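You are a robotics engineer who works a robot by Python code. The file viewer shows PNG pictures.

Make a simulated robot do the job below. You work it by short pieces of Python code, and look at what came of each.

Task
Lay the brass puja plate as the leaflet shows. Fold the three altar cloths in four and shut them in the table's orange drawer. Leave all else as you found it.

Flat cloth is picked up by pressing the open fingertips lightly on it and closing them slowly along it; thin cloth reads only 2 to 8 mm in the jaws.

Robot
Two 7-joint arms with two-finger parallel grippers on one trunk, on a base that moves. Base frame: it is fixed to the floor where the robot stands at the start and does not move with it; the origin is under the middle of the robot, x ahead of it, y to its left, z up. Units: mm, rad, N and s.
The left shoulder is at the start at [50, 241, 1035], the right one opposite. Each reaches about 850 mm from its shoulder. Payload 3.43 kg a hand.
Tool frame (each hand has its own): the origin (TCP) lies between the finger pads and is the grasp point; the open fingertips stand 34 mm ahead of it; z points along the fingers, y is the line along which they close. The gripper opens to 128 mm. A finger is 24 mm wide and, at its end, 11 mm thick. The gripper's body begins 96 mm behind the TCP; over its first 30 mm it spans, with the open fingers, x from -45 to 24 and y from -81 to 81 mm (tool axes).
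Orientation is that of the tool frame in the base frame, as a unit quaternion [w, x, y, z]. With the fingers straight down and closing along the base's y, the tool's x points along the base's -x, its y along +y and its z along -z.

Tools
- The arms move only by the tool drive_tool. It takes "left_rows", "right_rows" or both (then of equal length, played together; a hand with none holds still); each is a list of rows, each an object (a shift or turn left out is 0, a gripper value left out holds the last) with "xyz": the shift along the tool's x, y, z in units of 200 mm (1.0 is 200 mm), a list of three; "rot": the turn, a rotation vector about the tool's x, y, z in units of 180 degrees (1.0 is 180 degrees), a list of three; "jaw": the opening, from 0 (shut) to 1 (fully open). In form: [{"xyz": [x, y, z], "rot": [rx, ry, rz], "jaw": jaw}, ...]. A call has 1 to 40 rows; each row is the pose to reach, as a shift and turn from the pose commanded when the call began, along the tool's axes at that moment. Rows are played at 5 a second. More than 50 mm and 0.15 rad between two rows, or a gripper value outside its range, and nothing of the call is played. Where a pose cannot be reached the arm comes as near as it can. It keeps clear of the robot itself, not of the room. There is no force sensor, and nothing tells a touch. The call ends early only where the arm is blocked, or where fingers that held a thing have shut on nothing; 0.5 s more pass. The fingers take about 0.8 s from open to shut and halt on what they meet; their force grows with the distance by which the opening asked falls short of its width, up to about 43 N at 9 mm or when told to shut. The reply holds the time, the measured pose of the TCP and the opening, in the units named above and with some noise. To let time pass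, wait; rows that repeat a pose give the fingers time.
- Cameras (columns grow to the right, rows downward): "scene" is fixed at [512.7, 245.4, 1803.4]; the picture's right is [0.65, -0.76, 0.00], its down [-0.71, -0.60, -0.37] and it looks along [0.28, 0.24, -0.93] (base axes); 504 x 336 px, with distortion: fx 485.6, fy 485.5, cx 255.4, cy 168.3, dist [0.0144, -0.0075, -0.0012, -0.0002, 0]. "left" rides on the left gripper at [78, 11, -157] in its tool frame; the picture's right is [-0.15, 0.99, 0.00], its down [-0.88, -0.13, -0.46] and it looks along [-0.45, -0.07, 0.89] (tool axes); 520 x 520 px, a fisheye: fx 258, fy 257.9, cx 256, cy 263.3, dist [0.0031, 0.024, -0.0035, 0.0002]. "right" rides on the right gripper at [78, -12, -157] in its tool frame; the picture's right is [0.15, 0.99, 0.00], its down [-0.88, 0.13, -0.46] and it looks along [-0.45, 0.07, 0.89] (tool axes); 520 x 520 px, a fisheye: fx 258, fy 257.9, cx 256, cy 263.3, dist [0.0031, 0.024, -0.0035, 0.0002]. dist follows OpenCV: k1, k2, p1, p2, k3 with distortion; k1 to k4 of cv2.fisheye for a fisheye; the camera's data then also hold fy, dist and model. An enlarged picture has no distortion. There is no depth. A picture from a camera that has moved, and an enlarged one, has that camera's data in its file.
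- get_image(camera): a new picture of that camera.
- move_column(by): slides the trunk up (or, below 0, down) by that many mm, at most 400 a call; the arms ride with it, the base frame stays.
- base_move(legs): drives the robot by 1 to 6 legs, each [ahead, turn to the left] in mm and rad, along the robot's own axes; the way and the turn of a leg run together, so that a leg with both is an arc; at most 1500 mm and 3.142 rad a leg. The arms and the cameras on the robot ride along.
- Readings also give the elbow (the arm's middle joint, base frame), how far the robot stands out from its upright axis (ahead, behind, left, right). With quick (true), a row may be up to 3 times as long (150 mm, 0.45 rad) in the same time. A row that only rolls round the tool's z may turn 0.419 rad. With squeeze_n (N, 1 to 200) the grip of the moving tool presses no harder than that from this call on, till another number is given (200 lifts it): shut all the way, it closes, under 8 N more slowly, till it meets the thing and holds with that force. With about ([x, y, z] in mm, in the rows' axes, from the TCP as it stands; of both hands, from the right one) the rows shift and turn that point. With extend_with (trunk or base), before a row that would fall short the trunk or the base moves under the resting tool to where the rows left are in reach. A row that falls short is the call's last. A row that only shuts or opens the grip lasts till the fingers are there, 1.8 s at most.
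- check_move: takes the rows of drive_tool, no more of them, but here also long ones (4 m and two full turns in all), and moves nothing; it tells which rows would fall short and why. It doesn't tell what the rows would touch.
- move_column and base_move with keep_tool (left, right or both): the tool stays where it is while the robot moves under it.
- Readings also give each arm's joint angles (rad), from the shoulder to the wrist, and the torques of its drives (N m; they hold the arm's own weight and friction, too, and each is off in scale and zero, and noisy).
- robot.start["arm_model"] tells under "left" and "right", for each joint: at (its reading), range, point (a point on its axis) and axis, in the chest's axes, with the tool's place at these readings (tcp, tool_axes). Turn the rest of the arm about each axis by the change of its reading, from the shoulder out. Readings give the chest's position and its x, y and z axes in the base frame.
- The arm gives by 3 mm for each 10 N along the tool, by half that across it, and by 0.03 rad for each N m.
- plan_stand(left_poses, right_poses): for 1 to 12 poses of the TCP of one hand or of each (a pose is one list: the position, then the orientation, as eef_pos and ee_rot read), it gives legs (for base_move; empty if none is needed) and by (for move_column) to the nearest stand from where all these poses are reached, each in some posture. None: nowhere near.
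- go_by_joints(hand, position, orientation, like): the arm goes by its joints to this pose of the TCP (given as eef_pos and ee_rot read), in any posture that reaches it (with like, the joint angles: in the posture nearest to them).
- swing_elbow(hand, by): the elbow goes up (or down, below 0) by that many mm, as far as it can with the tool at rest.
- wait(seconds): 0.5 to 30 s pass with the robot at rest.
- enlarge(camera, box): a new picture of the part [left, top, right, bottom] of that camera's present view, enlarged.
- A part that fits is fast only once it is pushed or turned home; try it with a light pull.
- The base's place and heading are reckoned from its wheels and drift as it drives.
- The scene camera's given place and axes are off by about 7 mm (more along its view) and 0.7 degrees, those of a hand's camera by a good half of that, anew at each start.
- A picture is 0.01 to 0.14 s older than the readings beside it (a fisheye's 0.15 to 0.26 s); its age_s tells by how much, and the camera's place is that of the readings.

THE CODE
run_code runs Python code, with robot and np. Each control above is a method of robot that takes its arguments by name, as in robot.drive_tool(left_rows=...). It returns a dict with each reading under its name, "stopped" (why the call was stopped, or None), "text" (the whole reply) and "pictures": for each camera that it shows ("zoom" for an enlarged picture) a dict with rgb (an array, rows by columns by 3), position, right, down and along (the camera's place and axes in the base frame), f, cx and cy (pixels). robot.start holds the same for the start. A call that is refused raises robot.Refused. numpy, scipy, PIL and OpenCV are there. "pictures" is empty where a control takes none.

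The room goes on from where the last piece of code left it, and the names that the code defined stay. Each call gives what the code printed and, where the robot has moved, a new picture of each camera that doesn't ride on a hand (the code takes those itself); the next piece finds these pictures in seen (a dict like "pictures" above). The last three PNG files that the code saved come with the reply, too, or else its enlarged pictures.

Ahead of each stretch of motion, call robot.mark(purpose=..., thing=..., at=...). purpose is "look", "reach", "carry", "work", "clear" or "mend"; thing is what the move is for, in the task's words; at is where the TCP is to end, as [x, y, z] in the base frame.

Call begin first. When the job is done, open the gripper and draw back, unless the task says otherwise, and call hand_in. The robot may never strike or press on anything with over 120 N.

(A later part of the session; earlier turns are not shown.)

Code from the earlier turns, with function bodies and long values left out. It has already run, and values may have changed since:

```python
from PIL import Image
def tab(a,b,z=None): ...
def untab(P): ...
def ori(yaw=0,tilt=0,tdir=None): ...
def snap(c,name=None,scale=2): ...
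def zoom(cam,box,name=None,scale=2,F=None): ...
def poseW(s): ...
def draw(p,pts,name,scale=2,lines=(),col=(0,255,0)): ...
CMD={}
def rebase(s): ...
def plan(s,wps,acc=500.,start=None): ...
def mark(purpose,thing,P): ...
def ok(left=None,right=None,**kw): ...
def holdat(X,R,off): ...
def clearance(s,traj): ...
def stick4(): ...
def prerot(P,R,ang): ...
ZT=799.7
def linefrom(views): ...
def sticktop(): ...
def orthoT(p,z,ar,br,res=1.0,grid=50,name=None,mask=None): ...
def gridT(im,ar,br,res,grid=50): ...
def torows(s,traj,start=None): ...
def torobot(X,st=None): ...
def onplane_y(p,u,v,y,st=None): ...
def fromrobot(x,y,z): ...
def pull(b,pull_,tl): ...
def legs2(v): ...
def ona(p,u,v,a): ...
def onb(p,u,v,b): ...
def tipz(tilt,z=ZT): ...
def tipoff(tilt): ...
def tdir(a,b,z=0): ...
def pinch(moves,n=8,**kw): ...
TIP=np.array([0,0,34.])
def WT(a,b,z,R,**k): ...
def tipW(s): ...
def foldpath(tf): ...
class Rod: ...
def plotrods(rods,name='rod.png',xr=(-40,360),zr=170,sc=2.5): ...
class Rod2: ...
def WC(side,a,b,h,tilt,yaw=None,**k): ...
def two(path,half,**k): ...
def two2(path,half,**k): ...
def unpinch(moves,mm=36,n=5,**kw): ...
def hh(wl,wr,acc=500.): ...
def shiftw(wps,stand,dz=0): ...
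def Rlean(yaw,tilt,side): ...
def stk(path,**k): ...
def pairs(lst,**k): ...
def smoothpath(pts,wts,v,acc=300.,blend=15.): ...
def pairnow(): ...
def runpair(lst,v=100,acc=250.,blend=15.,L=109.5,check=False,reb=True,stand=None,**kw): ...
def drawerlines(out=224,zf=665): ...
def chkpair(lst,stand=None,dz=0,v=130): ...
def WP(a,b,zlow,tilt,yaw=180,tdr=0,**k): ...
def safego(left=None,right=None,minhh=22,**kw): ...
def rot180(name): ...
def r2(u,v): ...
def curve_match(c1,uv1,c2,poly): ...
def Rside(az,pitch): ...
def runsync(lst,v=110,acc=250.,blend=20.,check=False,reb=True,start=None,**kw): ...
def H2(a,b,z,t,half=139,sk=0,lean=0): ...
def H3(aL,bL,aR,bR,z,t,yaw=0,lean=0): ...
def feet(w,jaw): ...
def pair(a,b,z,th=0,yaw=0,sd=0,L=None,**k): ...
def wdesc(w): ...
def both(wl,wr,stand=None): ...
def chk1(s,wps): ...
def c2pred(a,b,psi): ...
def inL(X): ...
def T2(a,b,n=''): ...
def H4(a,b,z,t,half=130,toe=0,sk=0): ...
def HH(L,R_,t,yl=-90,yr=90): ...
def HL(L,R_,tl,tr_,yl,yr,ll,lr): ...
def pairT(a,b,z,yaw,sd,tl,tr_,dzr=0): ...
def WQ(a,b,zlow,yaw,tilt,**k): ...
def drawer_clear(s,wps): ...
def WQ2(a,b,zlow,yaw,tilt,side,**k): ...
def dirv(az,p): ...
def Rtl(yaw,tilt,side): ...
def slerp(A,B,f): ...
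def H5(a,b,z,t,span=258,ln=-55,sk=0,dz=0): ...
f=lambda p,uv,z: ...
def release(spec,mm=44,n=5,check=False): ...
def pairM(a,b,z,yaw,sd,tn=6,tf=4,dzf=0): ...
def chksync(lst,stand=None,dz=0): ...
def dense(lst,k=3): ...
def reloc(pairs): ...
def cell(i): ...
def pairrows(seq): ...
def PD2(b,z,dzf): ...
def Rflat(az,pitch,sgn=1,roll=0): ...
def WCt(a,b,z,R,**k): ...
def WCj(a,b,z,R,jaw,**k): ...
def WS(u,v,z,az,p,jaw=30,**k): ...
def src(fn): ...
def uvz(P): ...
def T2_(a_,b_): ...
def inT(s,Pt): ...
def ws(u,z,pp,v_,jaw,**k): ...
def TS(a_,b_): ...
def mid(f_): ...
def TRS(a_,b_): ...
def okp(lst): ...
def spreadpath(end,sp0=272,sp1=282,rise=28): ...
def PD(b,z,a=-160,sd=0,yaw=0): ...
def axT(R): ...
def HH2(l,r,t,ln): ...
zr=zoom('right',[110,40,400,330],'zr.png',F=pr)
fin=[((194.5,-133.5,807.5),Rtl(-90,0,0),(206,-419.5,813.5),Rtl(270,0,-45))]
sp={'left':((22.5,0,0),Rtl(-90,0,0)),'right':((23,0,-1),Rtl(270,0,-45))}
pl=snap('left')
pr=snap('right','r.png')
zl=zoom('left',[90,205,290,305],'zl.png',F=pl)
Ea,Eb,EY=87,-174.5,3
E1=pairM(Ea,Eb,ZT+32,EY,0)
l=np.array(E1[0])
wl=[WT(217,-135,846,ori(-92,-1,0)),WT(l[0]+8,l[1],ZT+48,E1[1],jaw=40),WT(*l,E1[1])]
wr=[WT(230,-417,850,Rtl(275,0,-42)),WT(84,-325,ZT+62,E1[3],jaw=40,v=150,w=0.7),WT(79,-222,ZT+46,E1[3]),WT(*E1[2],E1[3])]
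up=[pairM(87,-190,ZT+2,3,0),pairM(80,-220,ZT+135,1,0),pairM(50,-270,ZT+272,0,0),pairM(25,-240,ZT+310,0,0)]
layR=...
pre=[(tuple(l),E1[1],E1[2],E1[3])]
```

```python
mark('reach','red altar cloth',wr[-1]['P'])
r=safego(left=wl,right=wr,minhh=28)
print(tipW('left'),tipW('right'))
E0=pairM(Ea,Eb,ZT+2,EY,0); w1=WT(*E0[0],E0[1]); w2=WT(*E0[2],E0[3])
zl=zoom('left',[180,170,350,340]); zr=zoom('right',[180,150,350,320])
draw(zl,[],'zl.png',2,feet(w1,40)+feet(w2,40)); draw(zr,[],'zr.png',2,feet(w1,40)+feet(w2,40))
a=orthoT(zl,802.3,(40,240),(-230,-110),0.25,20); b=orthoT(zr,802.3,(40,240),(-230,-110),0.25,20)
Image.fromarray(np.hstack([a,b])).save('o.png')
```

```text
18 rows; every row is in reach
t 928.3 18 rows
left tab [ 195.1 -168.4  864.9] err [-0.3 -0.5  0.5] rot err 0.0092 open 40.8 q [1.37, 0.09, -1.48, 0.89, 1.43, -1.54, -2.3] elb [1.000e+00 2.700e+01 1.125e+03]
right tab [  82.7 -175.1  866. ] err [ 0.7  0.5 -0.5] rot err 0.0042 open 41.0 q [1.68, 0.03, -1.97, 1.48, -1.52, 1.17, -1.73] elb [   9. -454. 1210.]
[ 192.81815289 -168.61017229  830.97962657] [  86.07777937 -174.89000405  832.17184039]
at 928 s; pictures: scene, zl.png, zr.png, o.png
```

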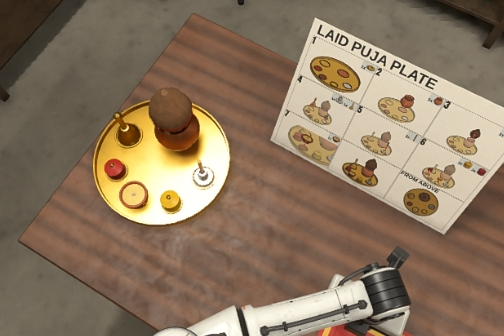

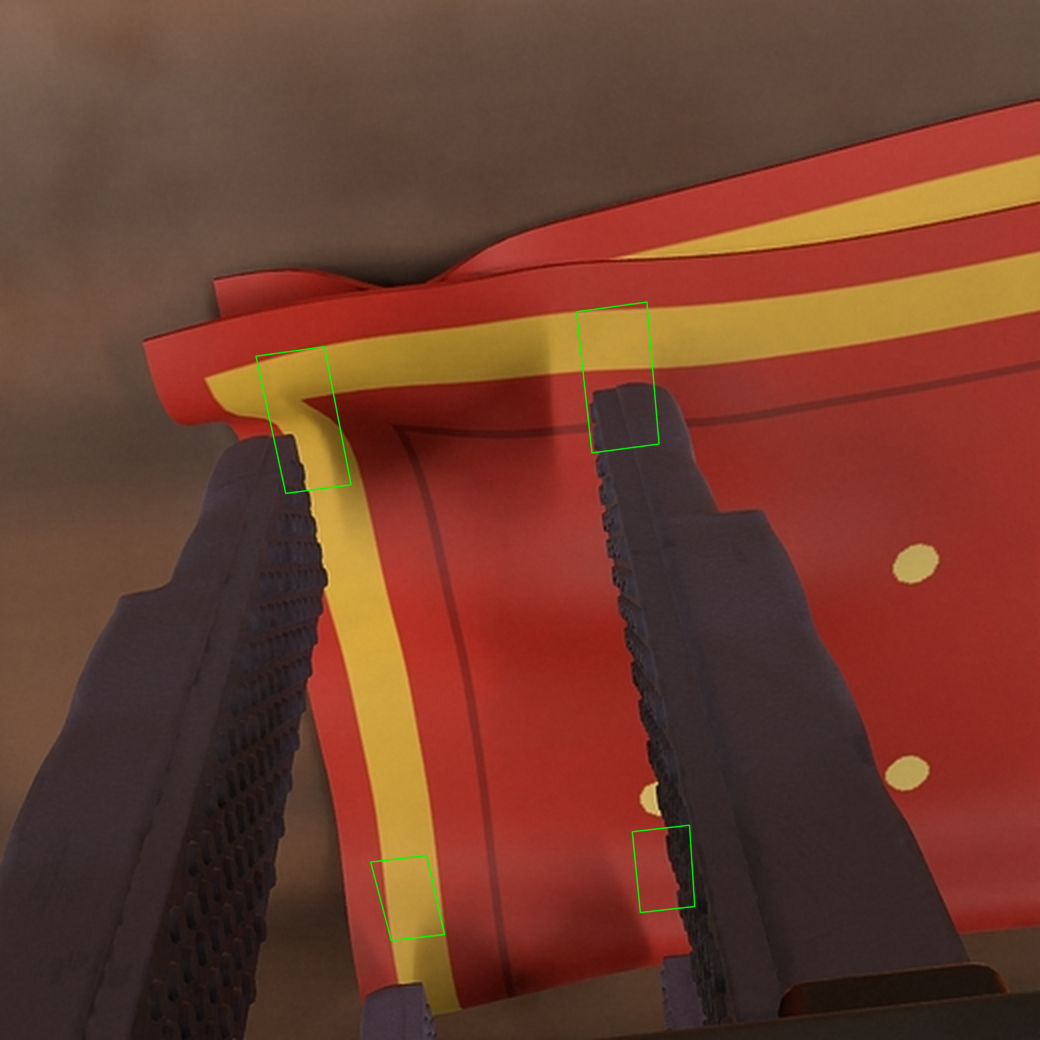

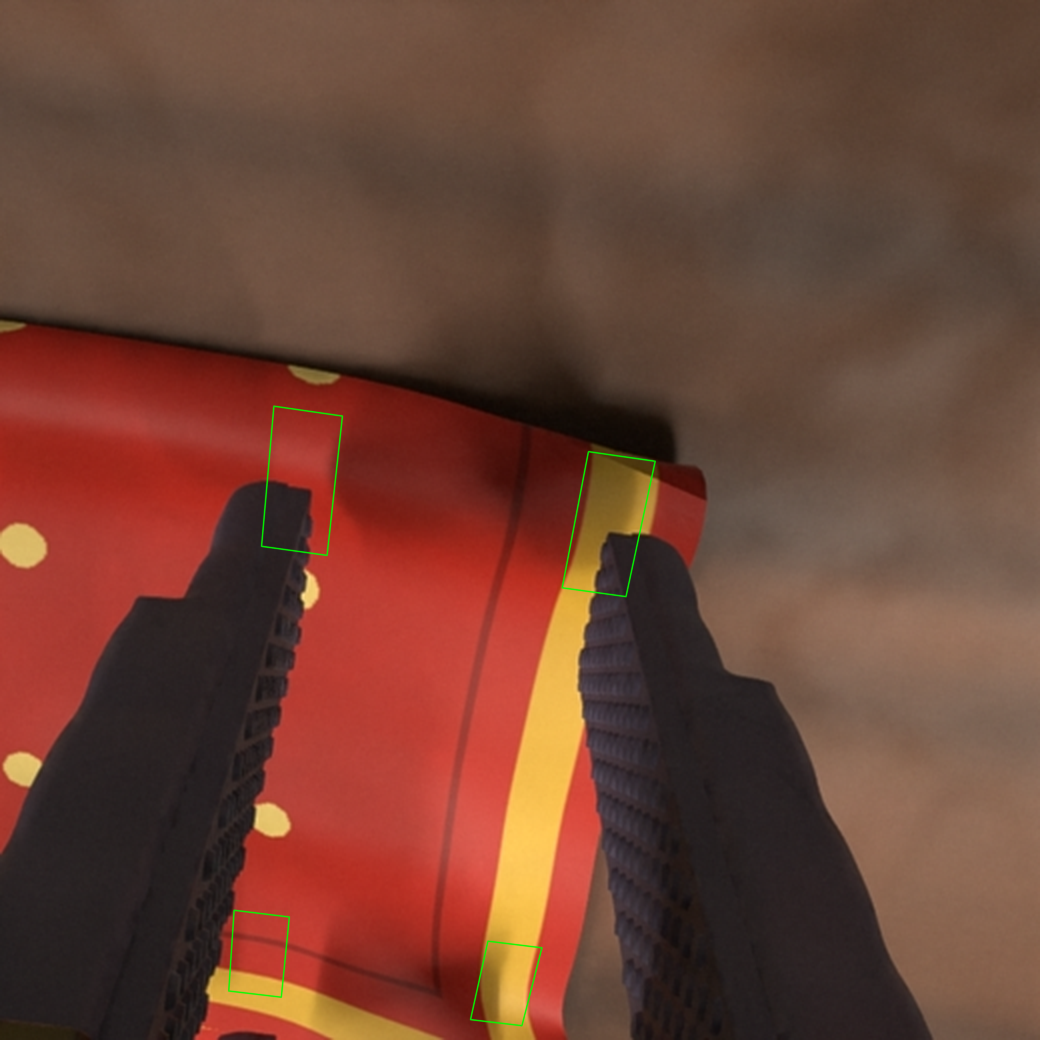

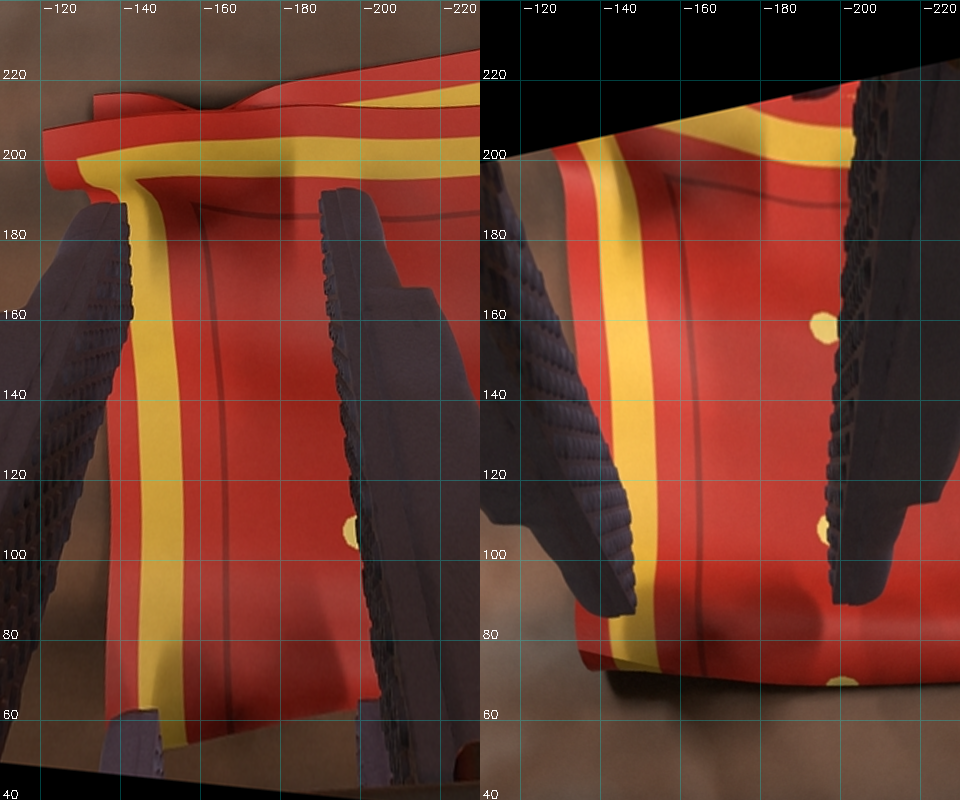

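```python
Ea,Eb,EY=88,-173.5,3
q1=pairM(Ea,Eb,ZT+10,EY,0); q2=pairM(Ea,Eb,ZT+1.6,EY,0)
wl=[WT(*q1[0],q1[1],v=40,blend=4),WT(*q2[0],q2[1],v=22,blend=0)]; wr=[WT(*q1[2],q1[3],v=40,blend=4),WT(*q2[2],q2[3],v=22,blend=0)]
mark('reach','red altar cloth',wr[-1]['P'])
r=safego(left=wl,right=wr,acc=150.)
print(tipW('left')-[0,0,ZT],tipW('right')-[0,0,ZT])
zl=zoom('left',[180,170,350,340],'zl.png'); zr=zoom('right',[180,150,350,320],'zr.png')
```

```text
5 rows; every row is in reach
t 930.5 5 rows
left tab [ 195.9 -168.7  837.4] err [-0.3  0.8 -2.4] rot err 0.0131 open 39.6 q [1.33, 0.07, -1.5, 0.85, 1.4, -1.49, -2.33] elb [  -2.   21. 1112.]
right tab [  85.6 -173.9  837.4] err [-1.1  0.  -2.3] rot err 0.0098 open 40.8 q [1.63, 0.0, -2.02, 1.45, -1.57, 1.11, -1.72] elb [   9. -447. 1196.]
[ 193.86262417 -168.82674337    3.76224182] [  89.40831136 -173.54779471    3.91767553]
at 930 s; pictures: scene, zl.png, zr.png
```

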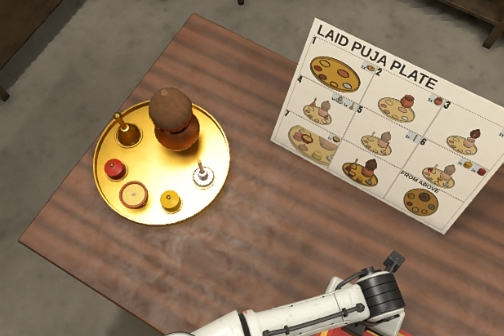

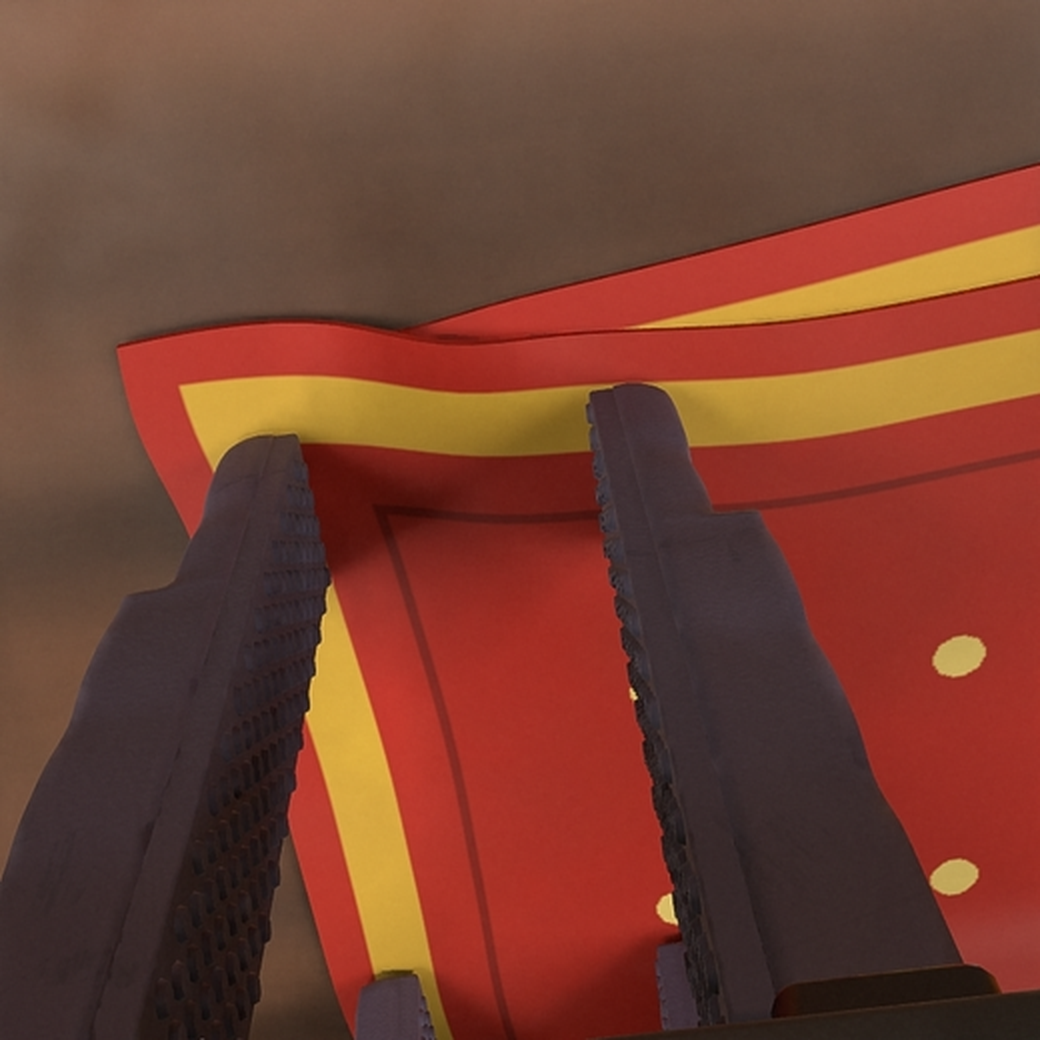

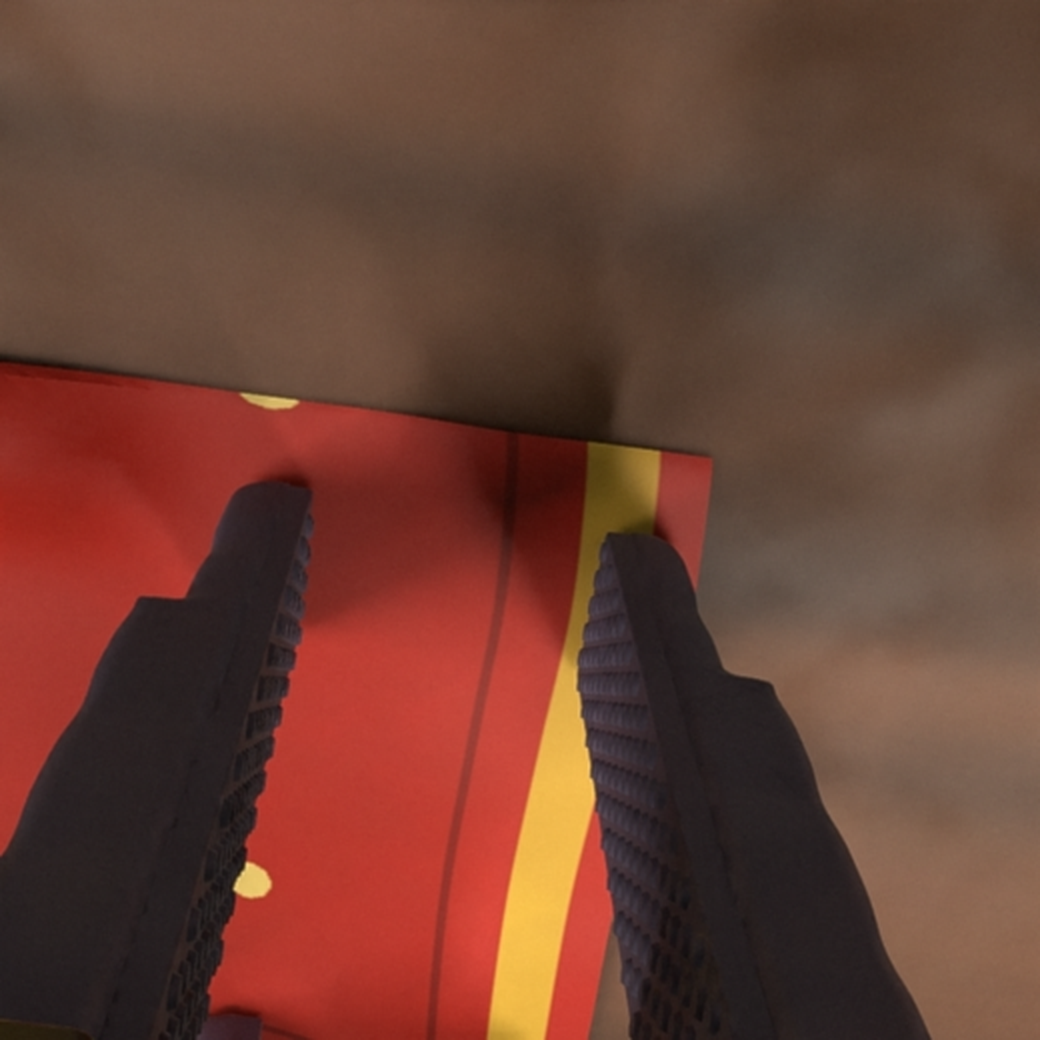

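```python
d=tdir(0.8,-16,0)
mark('work','red altar cloth',CMD['right'][0]+d)
r=pinch({'left':d,'right':d},n=9)
print(tipW('left')-[0,0,ZT],tipW('right')-[0,0,ZT])
zl=zoom('left',[200,190,330,320],'zl.png'); zr=zoom('right',[200,170,330,300],'zr.png'); pl=snap('left','l.png')
```

```text
t 937.7 10 rows
left tab [ 196.1 -183.7  837.6] err [ 0.5 -0.1 -2.6] rot err 0.0105 open 2.9 q [1.33, 0.02, -1.49, 0.8, 1.4, -1.5, -2.34] elb [  -3.    5. 1112.]
right tab [  86.7 -187.9  837.4] err [-1.2 -2.  -2.3] rot err 0.0109 open 2.9 q [1.64, 0.05, -2.03, 1.49, -1.57, 1.1, -1.74] elb [  10. -461. 1198.]
[ 193.97341313 -183.90182873    3.96711364] [  90.41721523 -187.49988655    3.90369517]
at 938 s; pictures: scene, zl.png, zr.png, l.png
```

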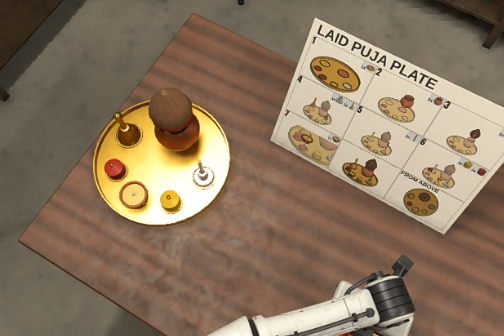

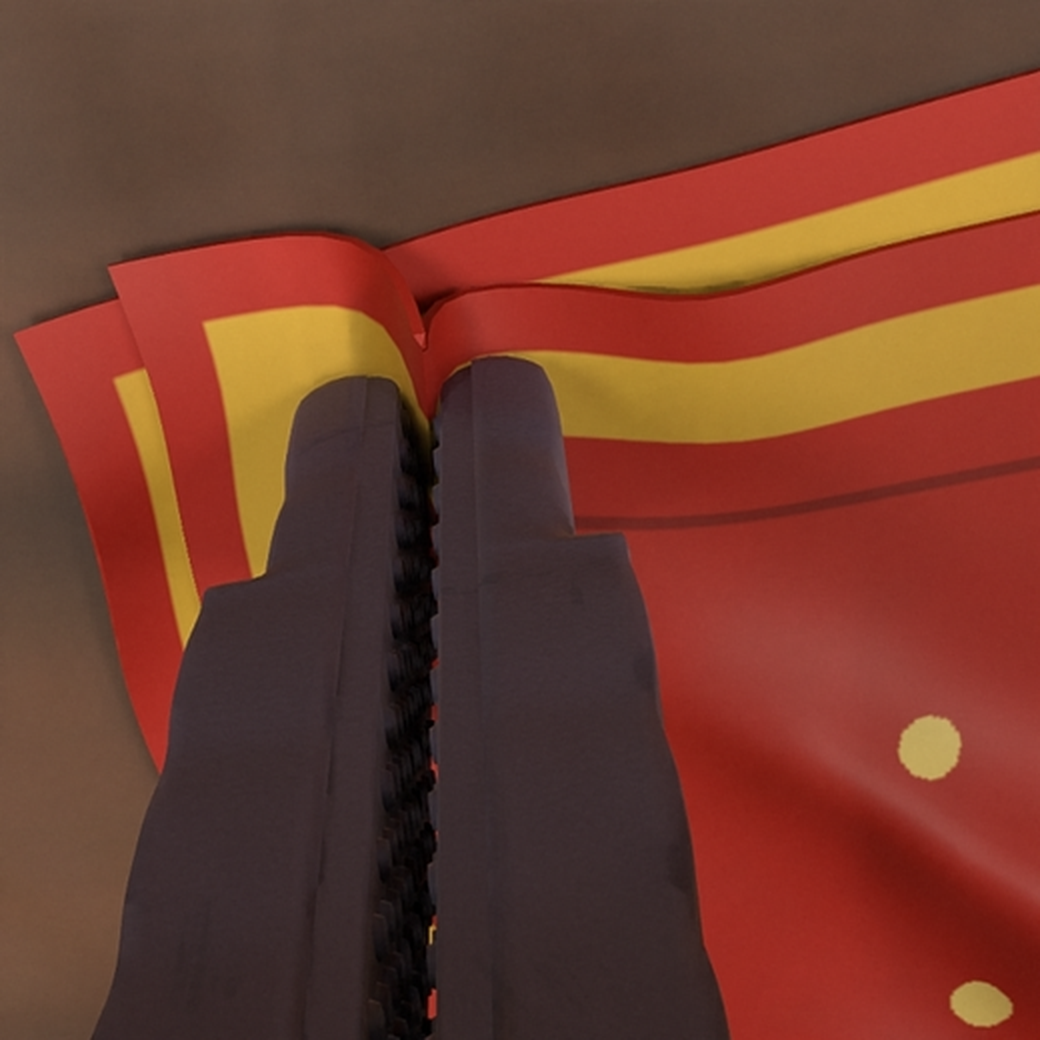

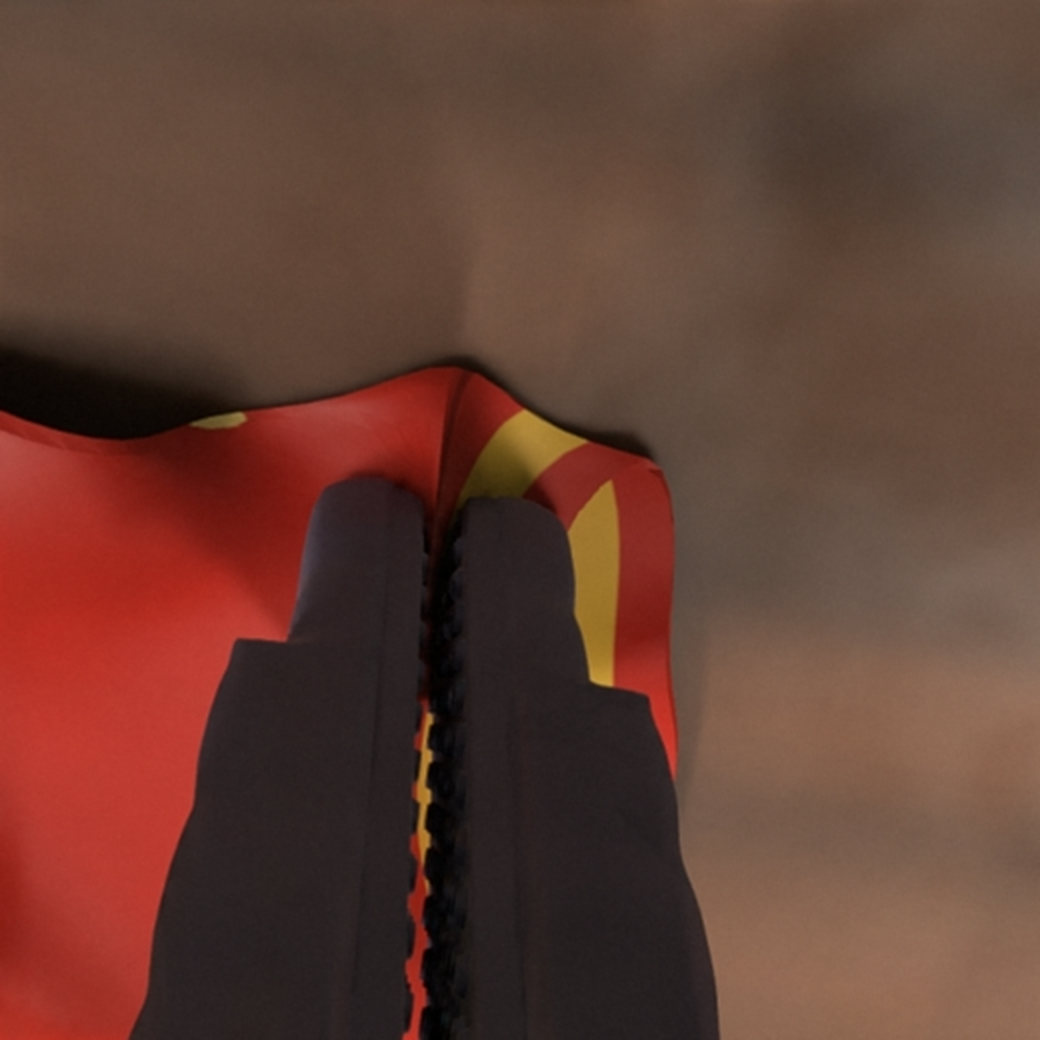

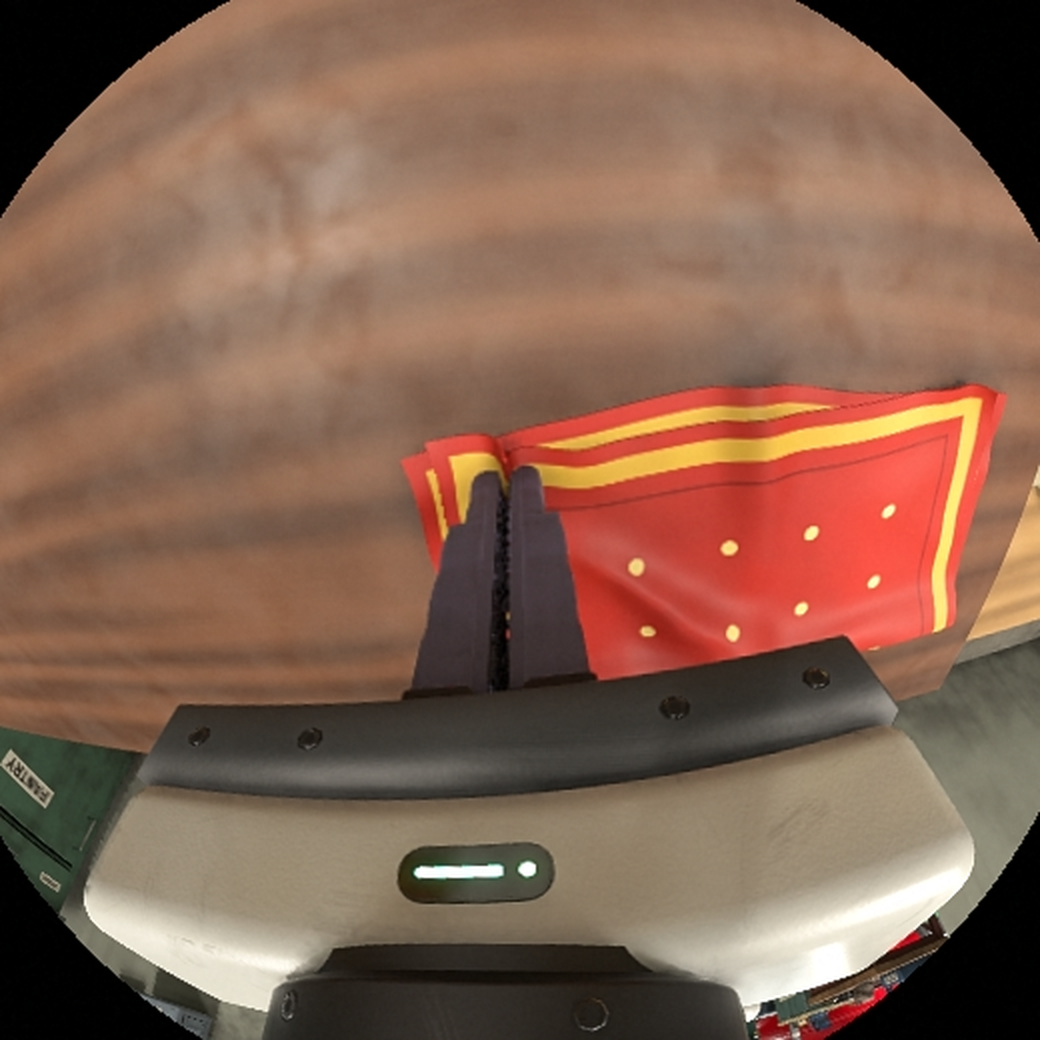

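```python
print('bottom corner',f(zl,(14,333),801),'top corner',f(zl,(107,266),803),f(zl,(107,266),808))
print('bottom edge',[f(zl,uv,801).tolist() for uv in [(60,420),(100,560),(125,690),(155,770)]])
print('near: bottom edge',[f(zr,uv,801).tolist() for uv in [(660,465),(675,530),(670,650),(678,775)]])
pr=snap('right','r.png')
a=orthoT(pl,802.5,(30,260),(-470,-110),0.5,20); b=orthoT(pr,802.5,(30,260),(-470,-110),0.5,20)
Image.fromarray(np.vstack([a,b])).save('o.png')
for s in ('left','right'):
    P,R=poseW(s); print(s,[untab(P+R@np.array([0,y,34.]))[2].round(2) for y in(-25,25)],untab(P+R@np.array([0,25,34.])).round())
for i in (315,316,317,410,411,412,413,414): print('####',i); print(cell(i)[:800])
```

```text
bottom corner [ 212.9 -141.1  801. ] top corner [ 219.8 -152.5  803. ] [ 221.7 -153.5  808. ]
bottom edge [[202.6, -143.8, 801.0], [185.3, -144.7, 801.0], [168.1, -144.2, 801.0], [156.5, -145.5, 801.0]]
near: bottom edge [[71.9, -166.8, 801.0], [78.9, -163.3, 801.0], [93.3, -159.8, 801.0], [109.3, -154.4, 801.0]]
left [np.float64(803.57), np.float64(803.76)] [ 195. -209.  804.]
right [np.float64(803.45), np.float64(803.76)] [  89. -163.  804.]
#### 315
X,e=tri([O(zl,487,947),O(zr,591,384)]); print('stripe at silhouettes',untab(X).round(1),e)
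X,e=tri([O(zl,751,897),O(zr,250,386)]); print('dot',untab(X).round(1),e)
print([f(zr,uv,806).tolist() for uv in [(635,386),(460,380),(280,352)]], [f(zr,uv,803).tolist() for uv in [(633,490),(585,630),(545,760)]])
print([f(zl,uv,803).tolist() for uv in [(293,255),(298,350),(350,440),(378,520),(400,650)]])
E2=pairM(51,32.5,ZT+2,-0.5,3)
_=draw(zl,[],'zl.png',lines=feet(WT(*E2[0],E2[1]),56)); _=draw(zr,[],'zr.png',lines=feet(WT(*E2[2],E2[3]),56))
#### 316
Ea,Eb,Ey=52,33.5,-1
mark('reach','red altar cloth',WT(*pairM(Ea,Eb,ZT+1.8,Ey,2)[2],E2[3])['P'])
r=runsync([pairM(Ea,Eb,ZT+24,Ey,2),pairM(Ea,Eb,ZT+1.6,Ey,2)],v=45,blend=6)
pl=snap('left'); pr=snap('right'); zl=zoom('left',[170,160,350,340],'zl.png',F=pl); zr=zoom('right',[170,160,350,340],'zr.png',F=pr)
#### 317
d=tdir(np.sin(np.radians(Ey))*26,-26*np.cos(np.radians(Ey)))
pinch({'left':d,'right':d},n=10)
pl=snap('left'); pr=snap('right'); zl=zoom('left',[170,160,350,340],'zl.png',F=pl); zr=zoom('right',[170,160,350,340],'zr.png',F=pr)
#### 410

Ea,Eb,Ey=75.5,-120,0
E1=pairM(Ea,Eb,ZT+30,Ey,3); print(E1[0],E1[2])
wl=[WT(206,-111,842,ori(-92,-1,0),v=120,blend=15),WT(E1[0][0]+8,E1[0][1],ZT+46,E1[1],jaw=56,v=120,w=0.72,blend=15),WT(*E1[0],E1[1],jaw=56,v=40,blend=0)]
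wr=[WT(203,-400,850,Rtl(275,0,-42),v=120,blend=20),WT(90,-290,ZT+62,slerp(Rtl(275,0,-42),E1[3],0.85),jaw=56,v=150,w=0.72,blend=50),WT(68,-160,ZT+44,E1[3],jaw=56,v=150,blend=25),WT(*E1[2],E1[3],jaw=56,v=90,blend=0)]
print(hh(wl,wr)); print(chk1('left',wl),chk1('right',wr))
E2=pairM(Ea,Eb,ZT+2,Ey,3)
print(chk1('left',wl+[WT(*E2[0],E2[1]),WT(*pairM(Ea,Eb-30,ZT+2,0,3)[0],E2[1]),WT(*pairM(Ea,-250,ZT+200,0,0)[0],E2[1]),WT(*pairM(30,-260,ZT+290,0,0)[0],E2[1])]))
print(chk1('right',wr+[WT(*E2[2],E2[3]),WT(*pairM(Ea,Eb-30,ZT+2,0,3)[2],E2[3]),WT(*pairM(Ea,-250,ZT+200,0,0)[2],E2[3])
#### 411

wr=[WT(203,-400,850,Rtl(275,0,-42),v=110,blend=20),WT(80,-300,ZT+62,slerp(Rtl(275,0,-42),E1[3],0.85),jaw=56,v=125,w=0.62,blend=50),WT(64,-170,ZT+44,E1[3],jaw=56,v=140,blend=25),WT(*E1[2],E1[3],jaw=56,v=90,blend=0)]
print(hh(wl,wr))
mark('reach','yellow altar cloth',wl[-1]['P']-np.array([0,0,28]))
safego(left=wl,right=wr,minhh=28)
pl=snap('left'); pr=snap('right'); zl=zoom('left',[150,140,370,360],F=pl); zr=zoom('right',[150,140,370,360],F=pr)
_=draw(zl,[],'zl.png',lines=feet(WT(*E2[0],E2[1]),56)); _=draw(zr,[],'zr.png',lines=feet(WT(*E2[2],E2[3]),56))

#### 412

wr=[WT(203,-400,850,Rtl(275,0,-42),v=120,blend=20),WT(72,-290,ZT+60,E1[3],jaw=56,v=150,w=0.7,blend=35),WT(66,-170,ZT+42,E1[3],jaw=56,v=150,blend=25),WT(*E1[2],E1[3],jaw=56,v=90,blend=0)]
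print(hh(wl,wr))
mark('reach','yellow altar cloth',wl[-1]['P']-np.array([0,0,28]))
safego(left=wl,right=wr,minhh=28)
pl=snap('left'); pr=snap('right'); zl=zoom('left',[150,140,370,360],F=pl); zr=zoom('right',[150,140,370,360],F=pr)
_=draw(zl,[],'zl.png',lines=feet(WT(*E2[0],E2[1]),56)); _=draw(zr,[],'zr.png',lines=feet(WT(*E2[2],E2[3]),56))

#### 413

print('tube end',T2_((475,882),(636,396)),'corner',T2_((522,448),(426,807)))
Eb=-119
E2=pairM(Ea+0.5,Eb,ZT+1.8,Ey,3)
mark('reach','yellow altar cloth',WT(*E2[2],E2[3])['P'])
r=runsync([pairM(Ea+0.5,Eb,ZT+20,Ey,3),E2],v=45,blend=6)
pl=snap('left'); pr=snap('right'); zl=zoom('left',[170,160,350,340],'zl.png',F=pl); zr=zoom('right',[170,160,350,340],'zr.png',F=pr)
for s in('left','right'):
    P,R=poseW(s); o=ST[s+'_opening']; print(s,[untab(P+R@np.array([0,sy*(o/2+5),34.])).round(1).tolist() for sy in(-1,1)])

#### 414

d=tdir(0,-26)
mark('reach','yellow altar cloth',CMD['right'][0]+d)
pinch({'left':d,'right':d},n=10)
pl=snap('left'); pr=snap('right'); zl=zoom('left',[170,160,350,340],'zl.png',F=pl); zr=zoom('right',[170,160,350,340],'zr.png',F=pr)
at 938 s; pictures: r.png, o.png
```

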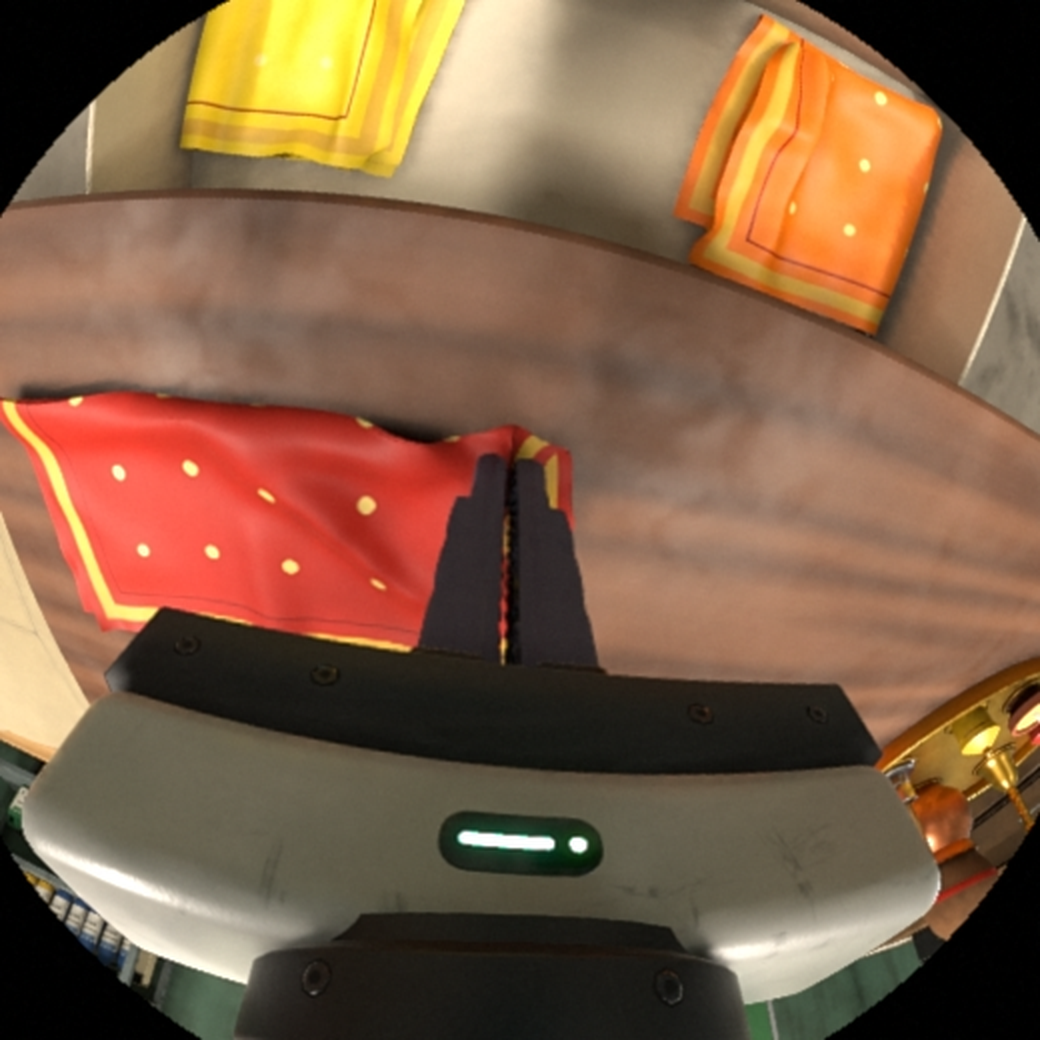

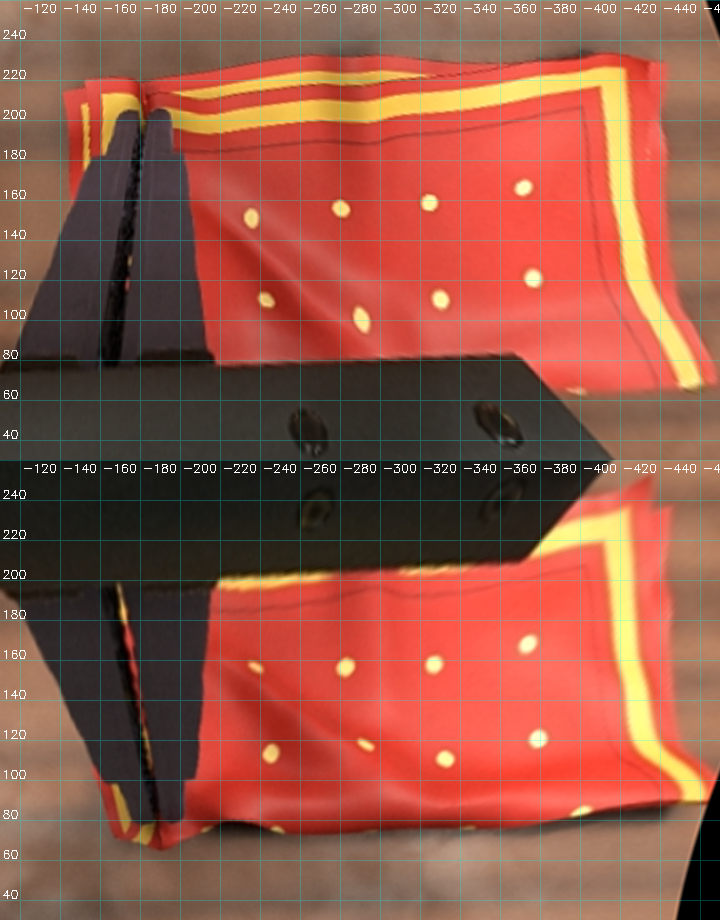

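```python
d=tdir(-0.8,16,0)
mark('mend','red altar cloth',CMD['right'][0]+d)
r=unpinch({'left':d,'right':d},mm=42,n=9)
print(tipW('left')-[0,0,ZT],tipW('right')-[0,0,ZT])
zl=zoom('left',[170,170,350,350],'zl.png'); zr=zoom('right',[180,150,350,320],'zr.png'); pl=snap('left'); pr=snap('right')
a=orthoT(pl,802.5,(30,260),(-470,-100),0.5,20); b=orthoT(pr,802.5,(30,260),(-470,-100),0.5,20)
Image.fromarray(np.vstack([a,b])).save('o.png')
```

```text
t 944.8 10 rows
left tab [ 195.5 -169.1  837.4] err [-0.   1.3 -2.4] rot err 0.0154 open 41.3 q [1.32, 0.07, -1.49, 0.86, 1.39, -1.5, -2.33] elb [  -3.   22. 1111.]
right tab [  85.7 -174.3  837.3] err [-1.4  0.4 -2.2] rot err 0.0112 open 41.3 q [1.63, 0.01, -2.02, 1.45, -1.57, 1.11, -1.72] elb [   9. -448. 1196.]
[ 193.54915856 -169.41388695    3.75959411] [  89.61075694 -173.9736594     3.82529053]
at 945 s; pictures: scene, zl.png, zr.png, o.png
```

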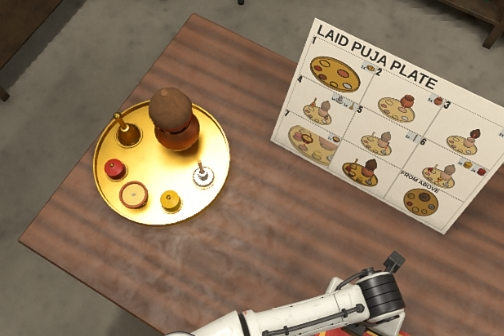

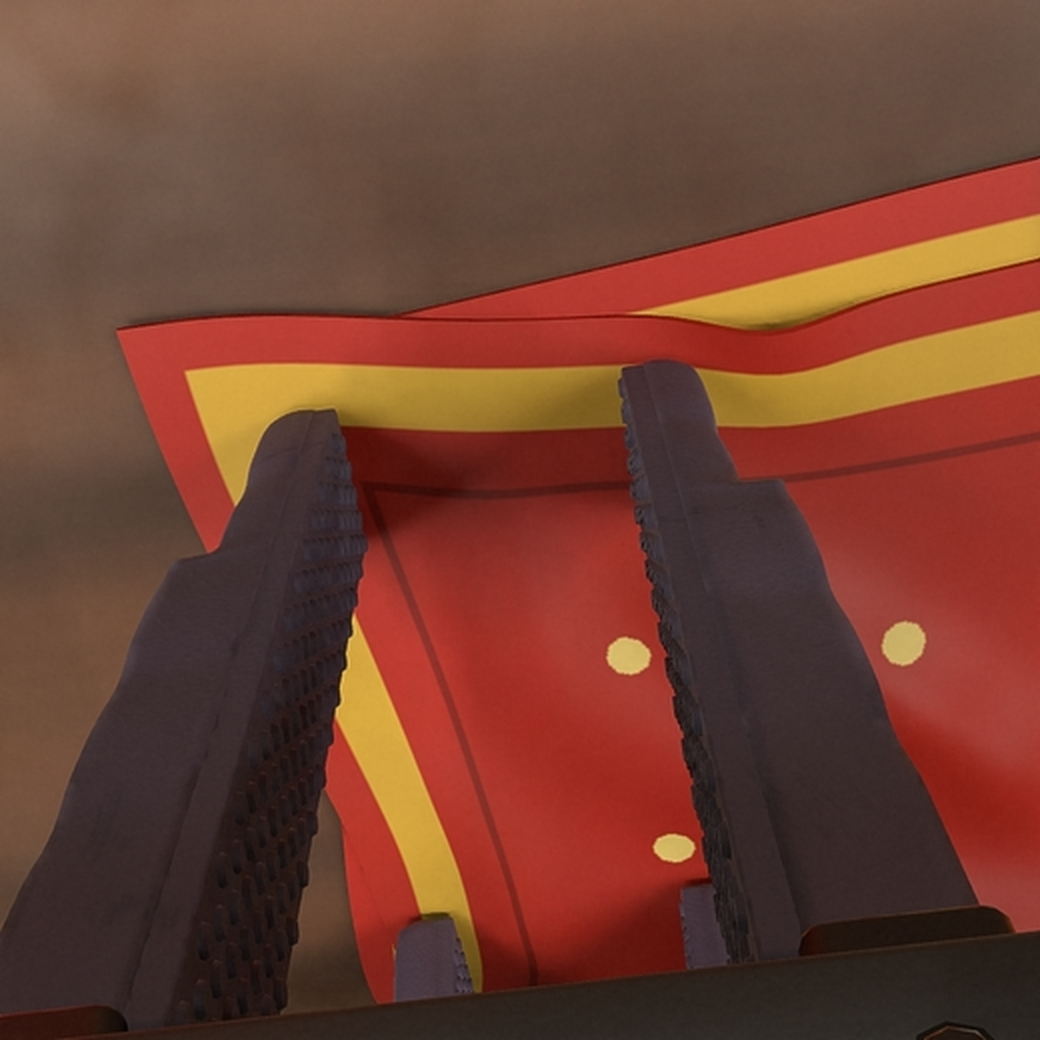

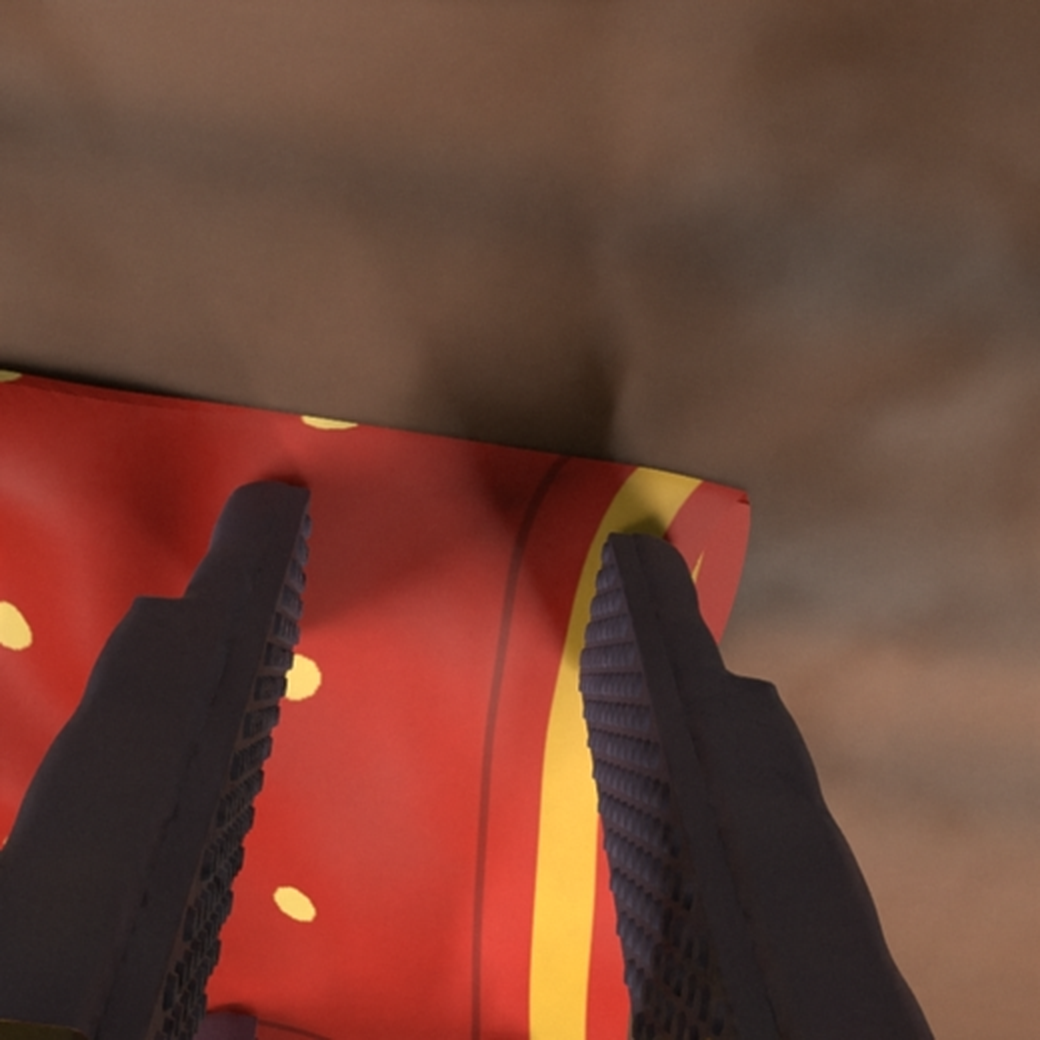

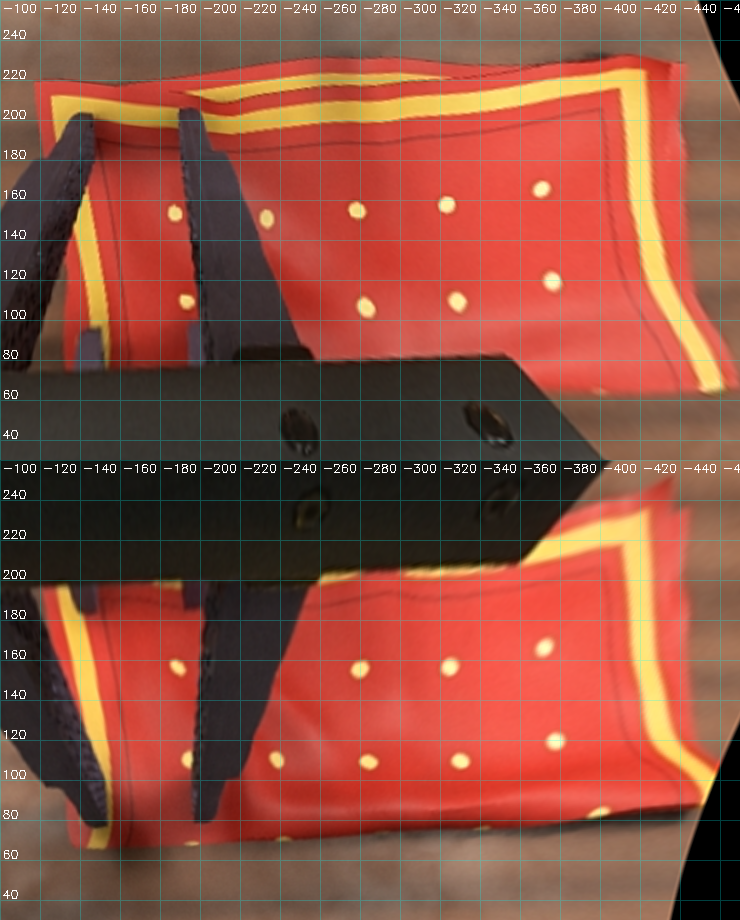

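```python
q0=pairM(88,-173.5,ZT+14,3,0); q1=pairM(88,-178,ZT+34,4,0)
wl=[WT(*q0[0],q0[1],v=50,blend=4),WT(*q1[0],q1[1],jaw=62,v=40,blend=0)]; wr=[WT(*q0[2],q0[3],v=50,blend=4),WT(*q1[2],q1[3],jaw=62,v=40,blend=0)]
mark('mend','red altar cloth',wr[-1]['P'])
r=safego(left=wl,right=wr,acc=200.)
zl=zoom('left',[170,170,350,350],'zl.png'); zr=zoom('right',[180,150,360,330],'zr.png'); pl=snap('left'); pr=snap('right')
a=orthoT(pl,802.5,(30,260),(-470,-100),0.5,20); b=orthoT(pr,802.5,(30,260),(-470,-100),0.5,20)
Image.fromarray(np.vstack([a,b])).save('o.png')
```

```text
4 rows; every row is in reach
t 946.3 4 rows
left tab [ 196.  -169.9  865.8] err [-0.3 -0.6  1.6] rot err 0.006 open 61.4 q [1.39, 0.08, -1.5, 0.87, 1.45, -1.55, -2.3] elb [1.000e+00 2.300e+01 1.127e+03]
right tab [  83.7 -178.   865.4] err [ 0.8 -0.2  2.1] rot err 0.0058 open 61.7 q [1.69, 0.04, -1.98, 1.49, -1.52, 1.17, -1.75] elb [   9. -456. 1211.]
at 946 s; pictures: scene, zl.png, zr.png, o.png
```

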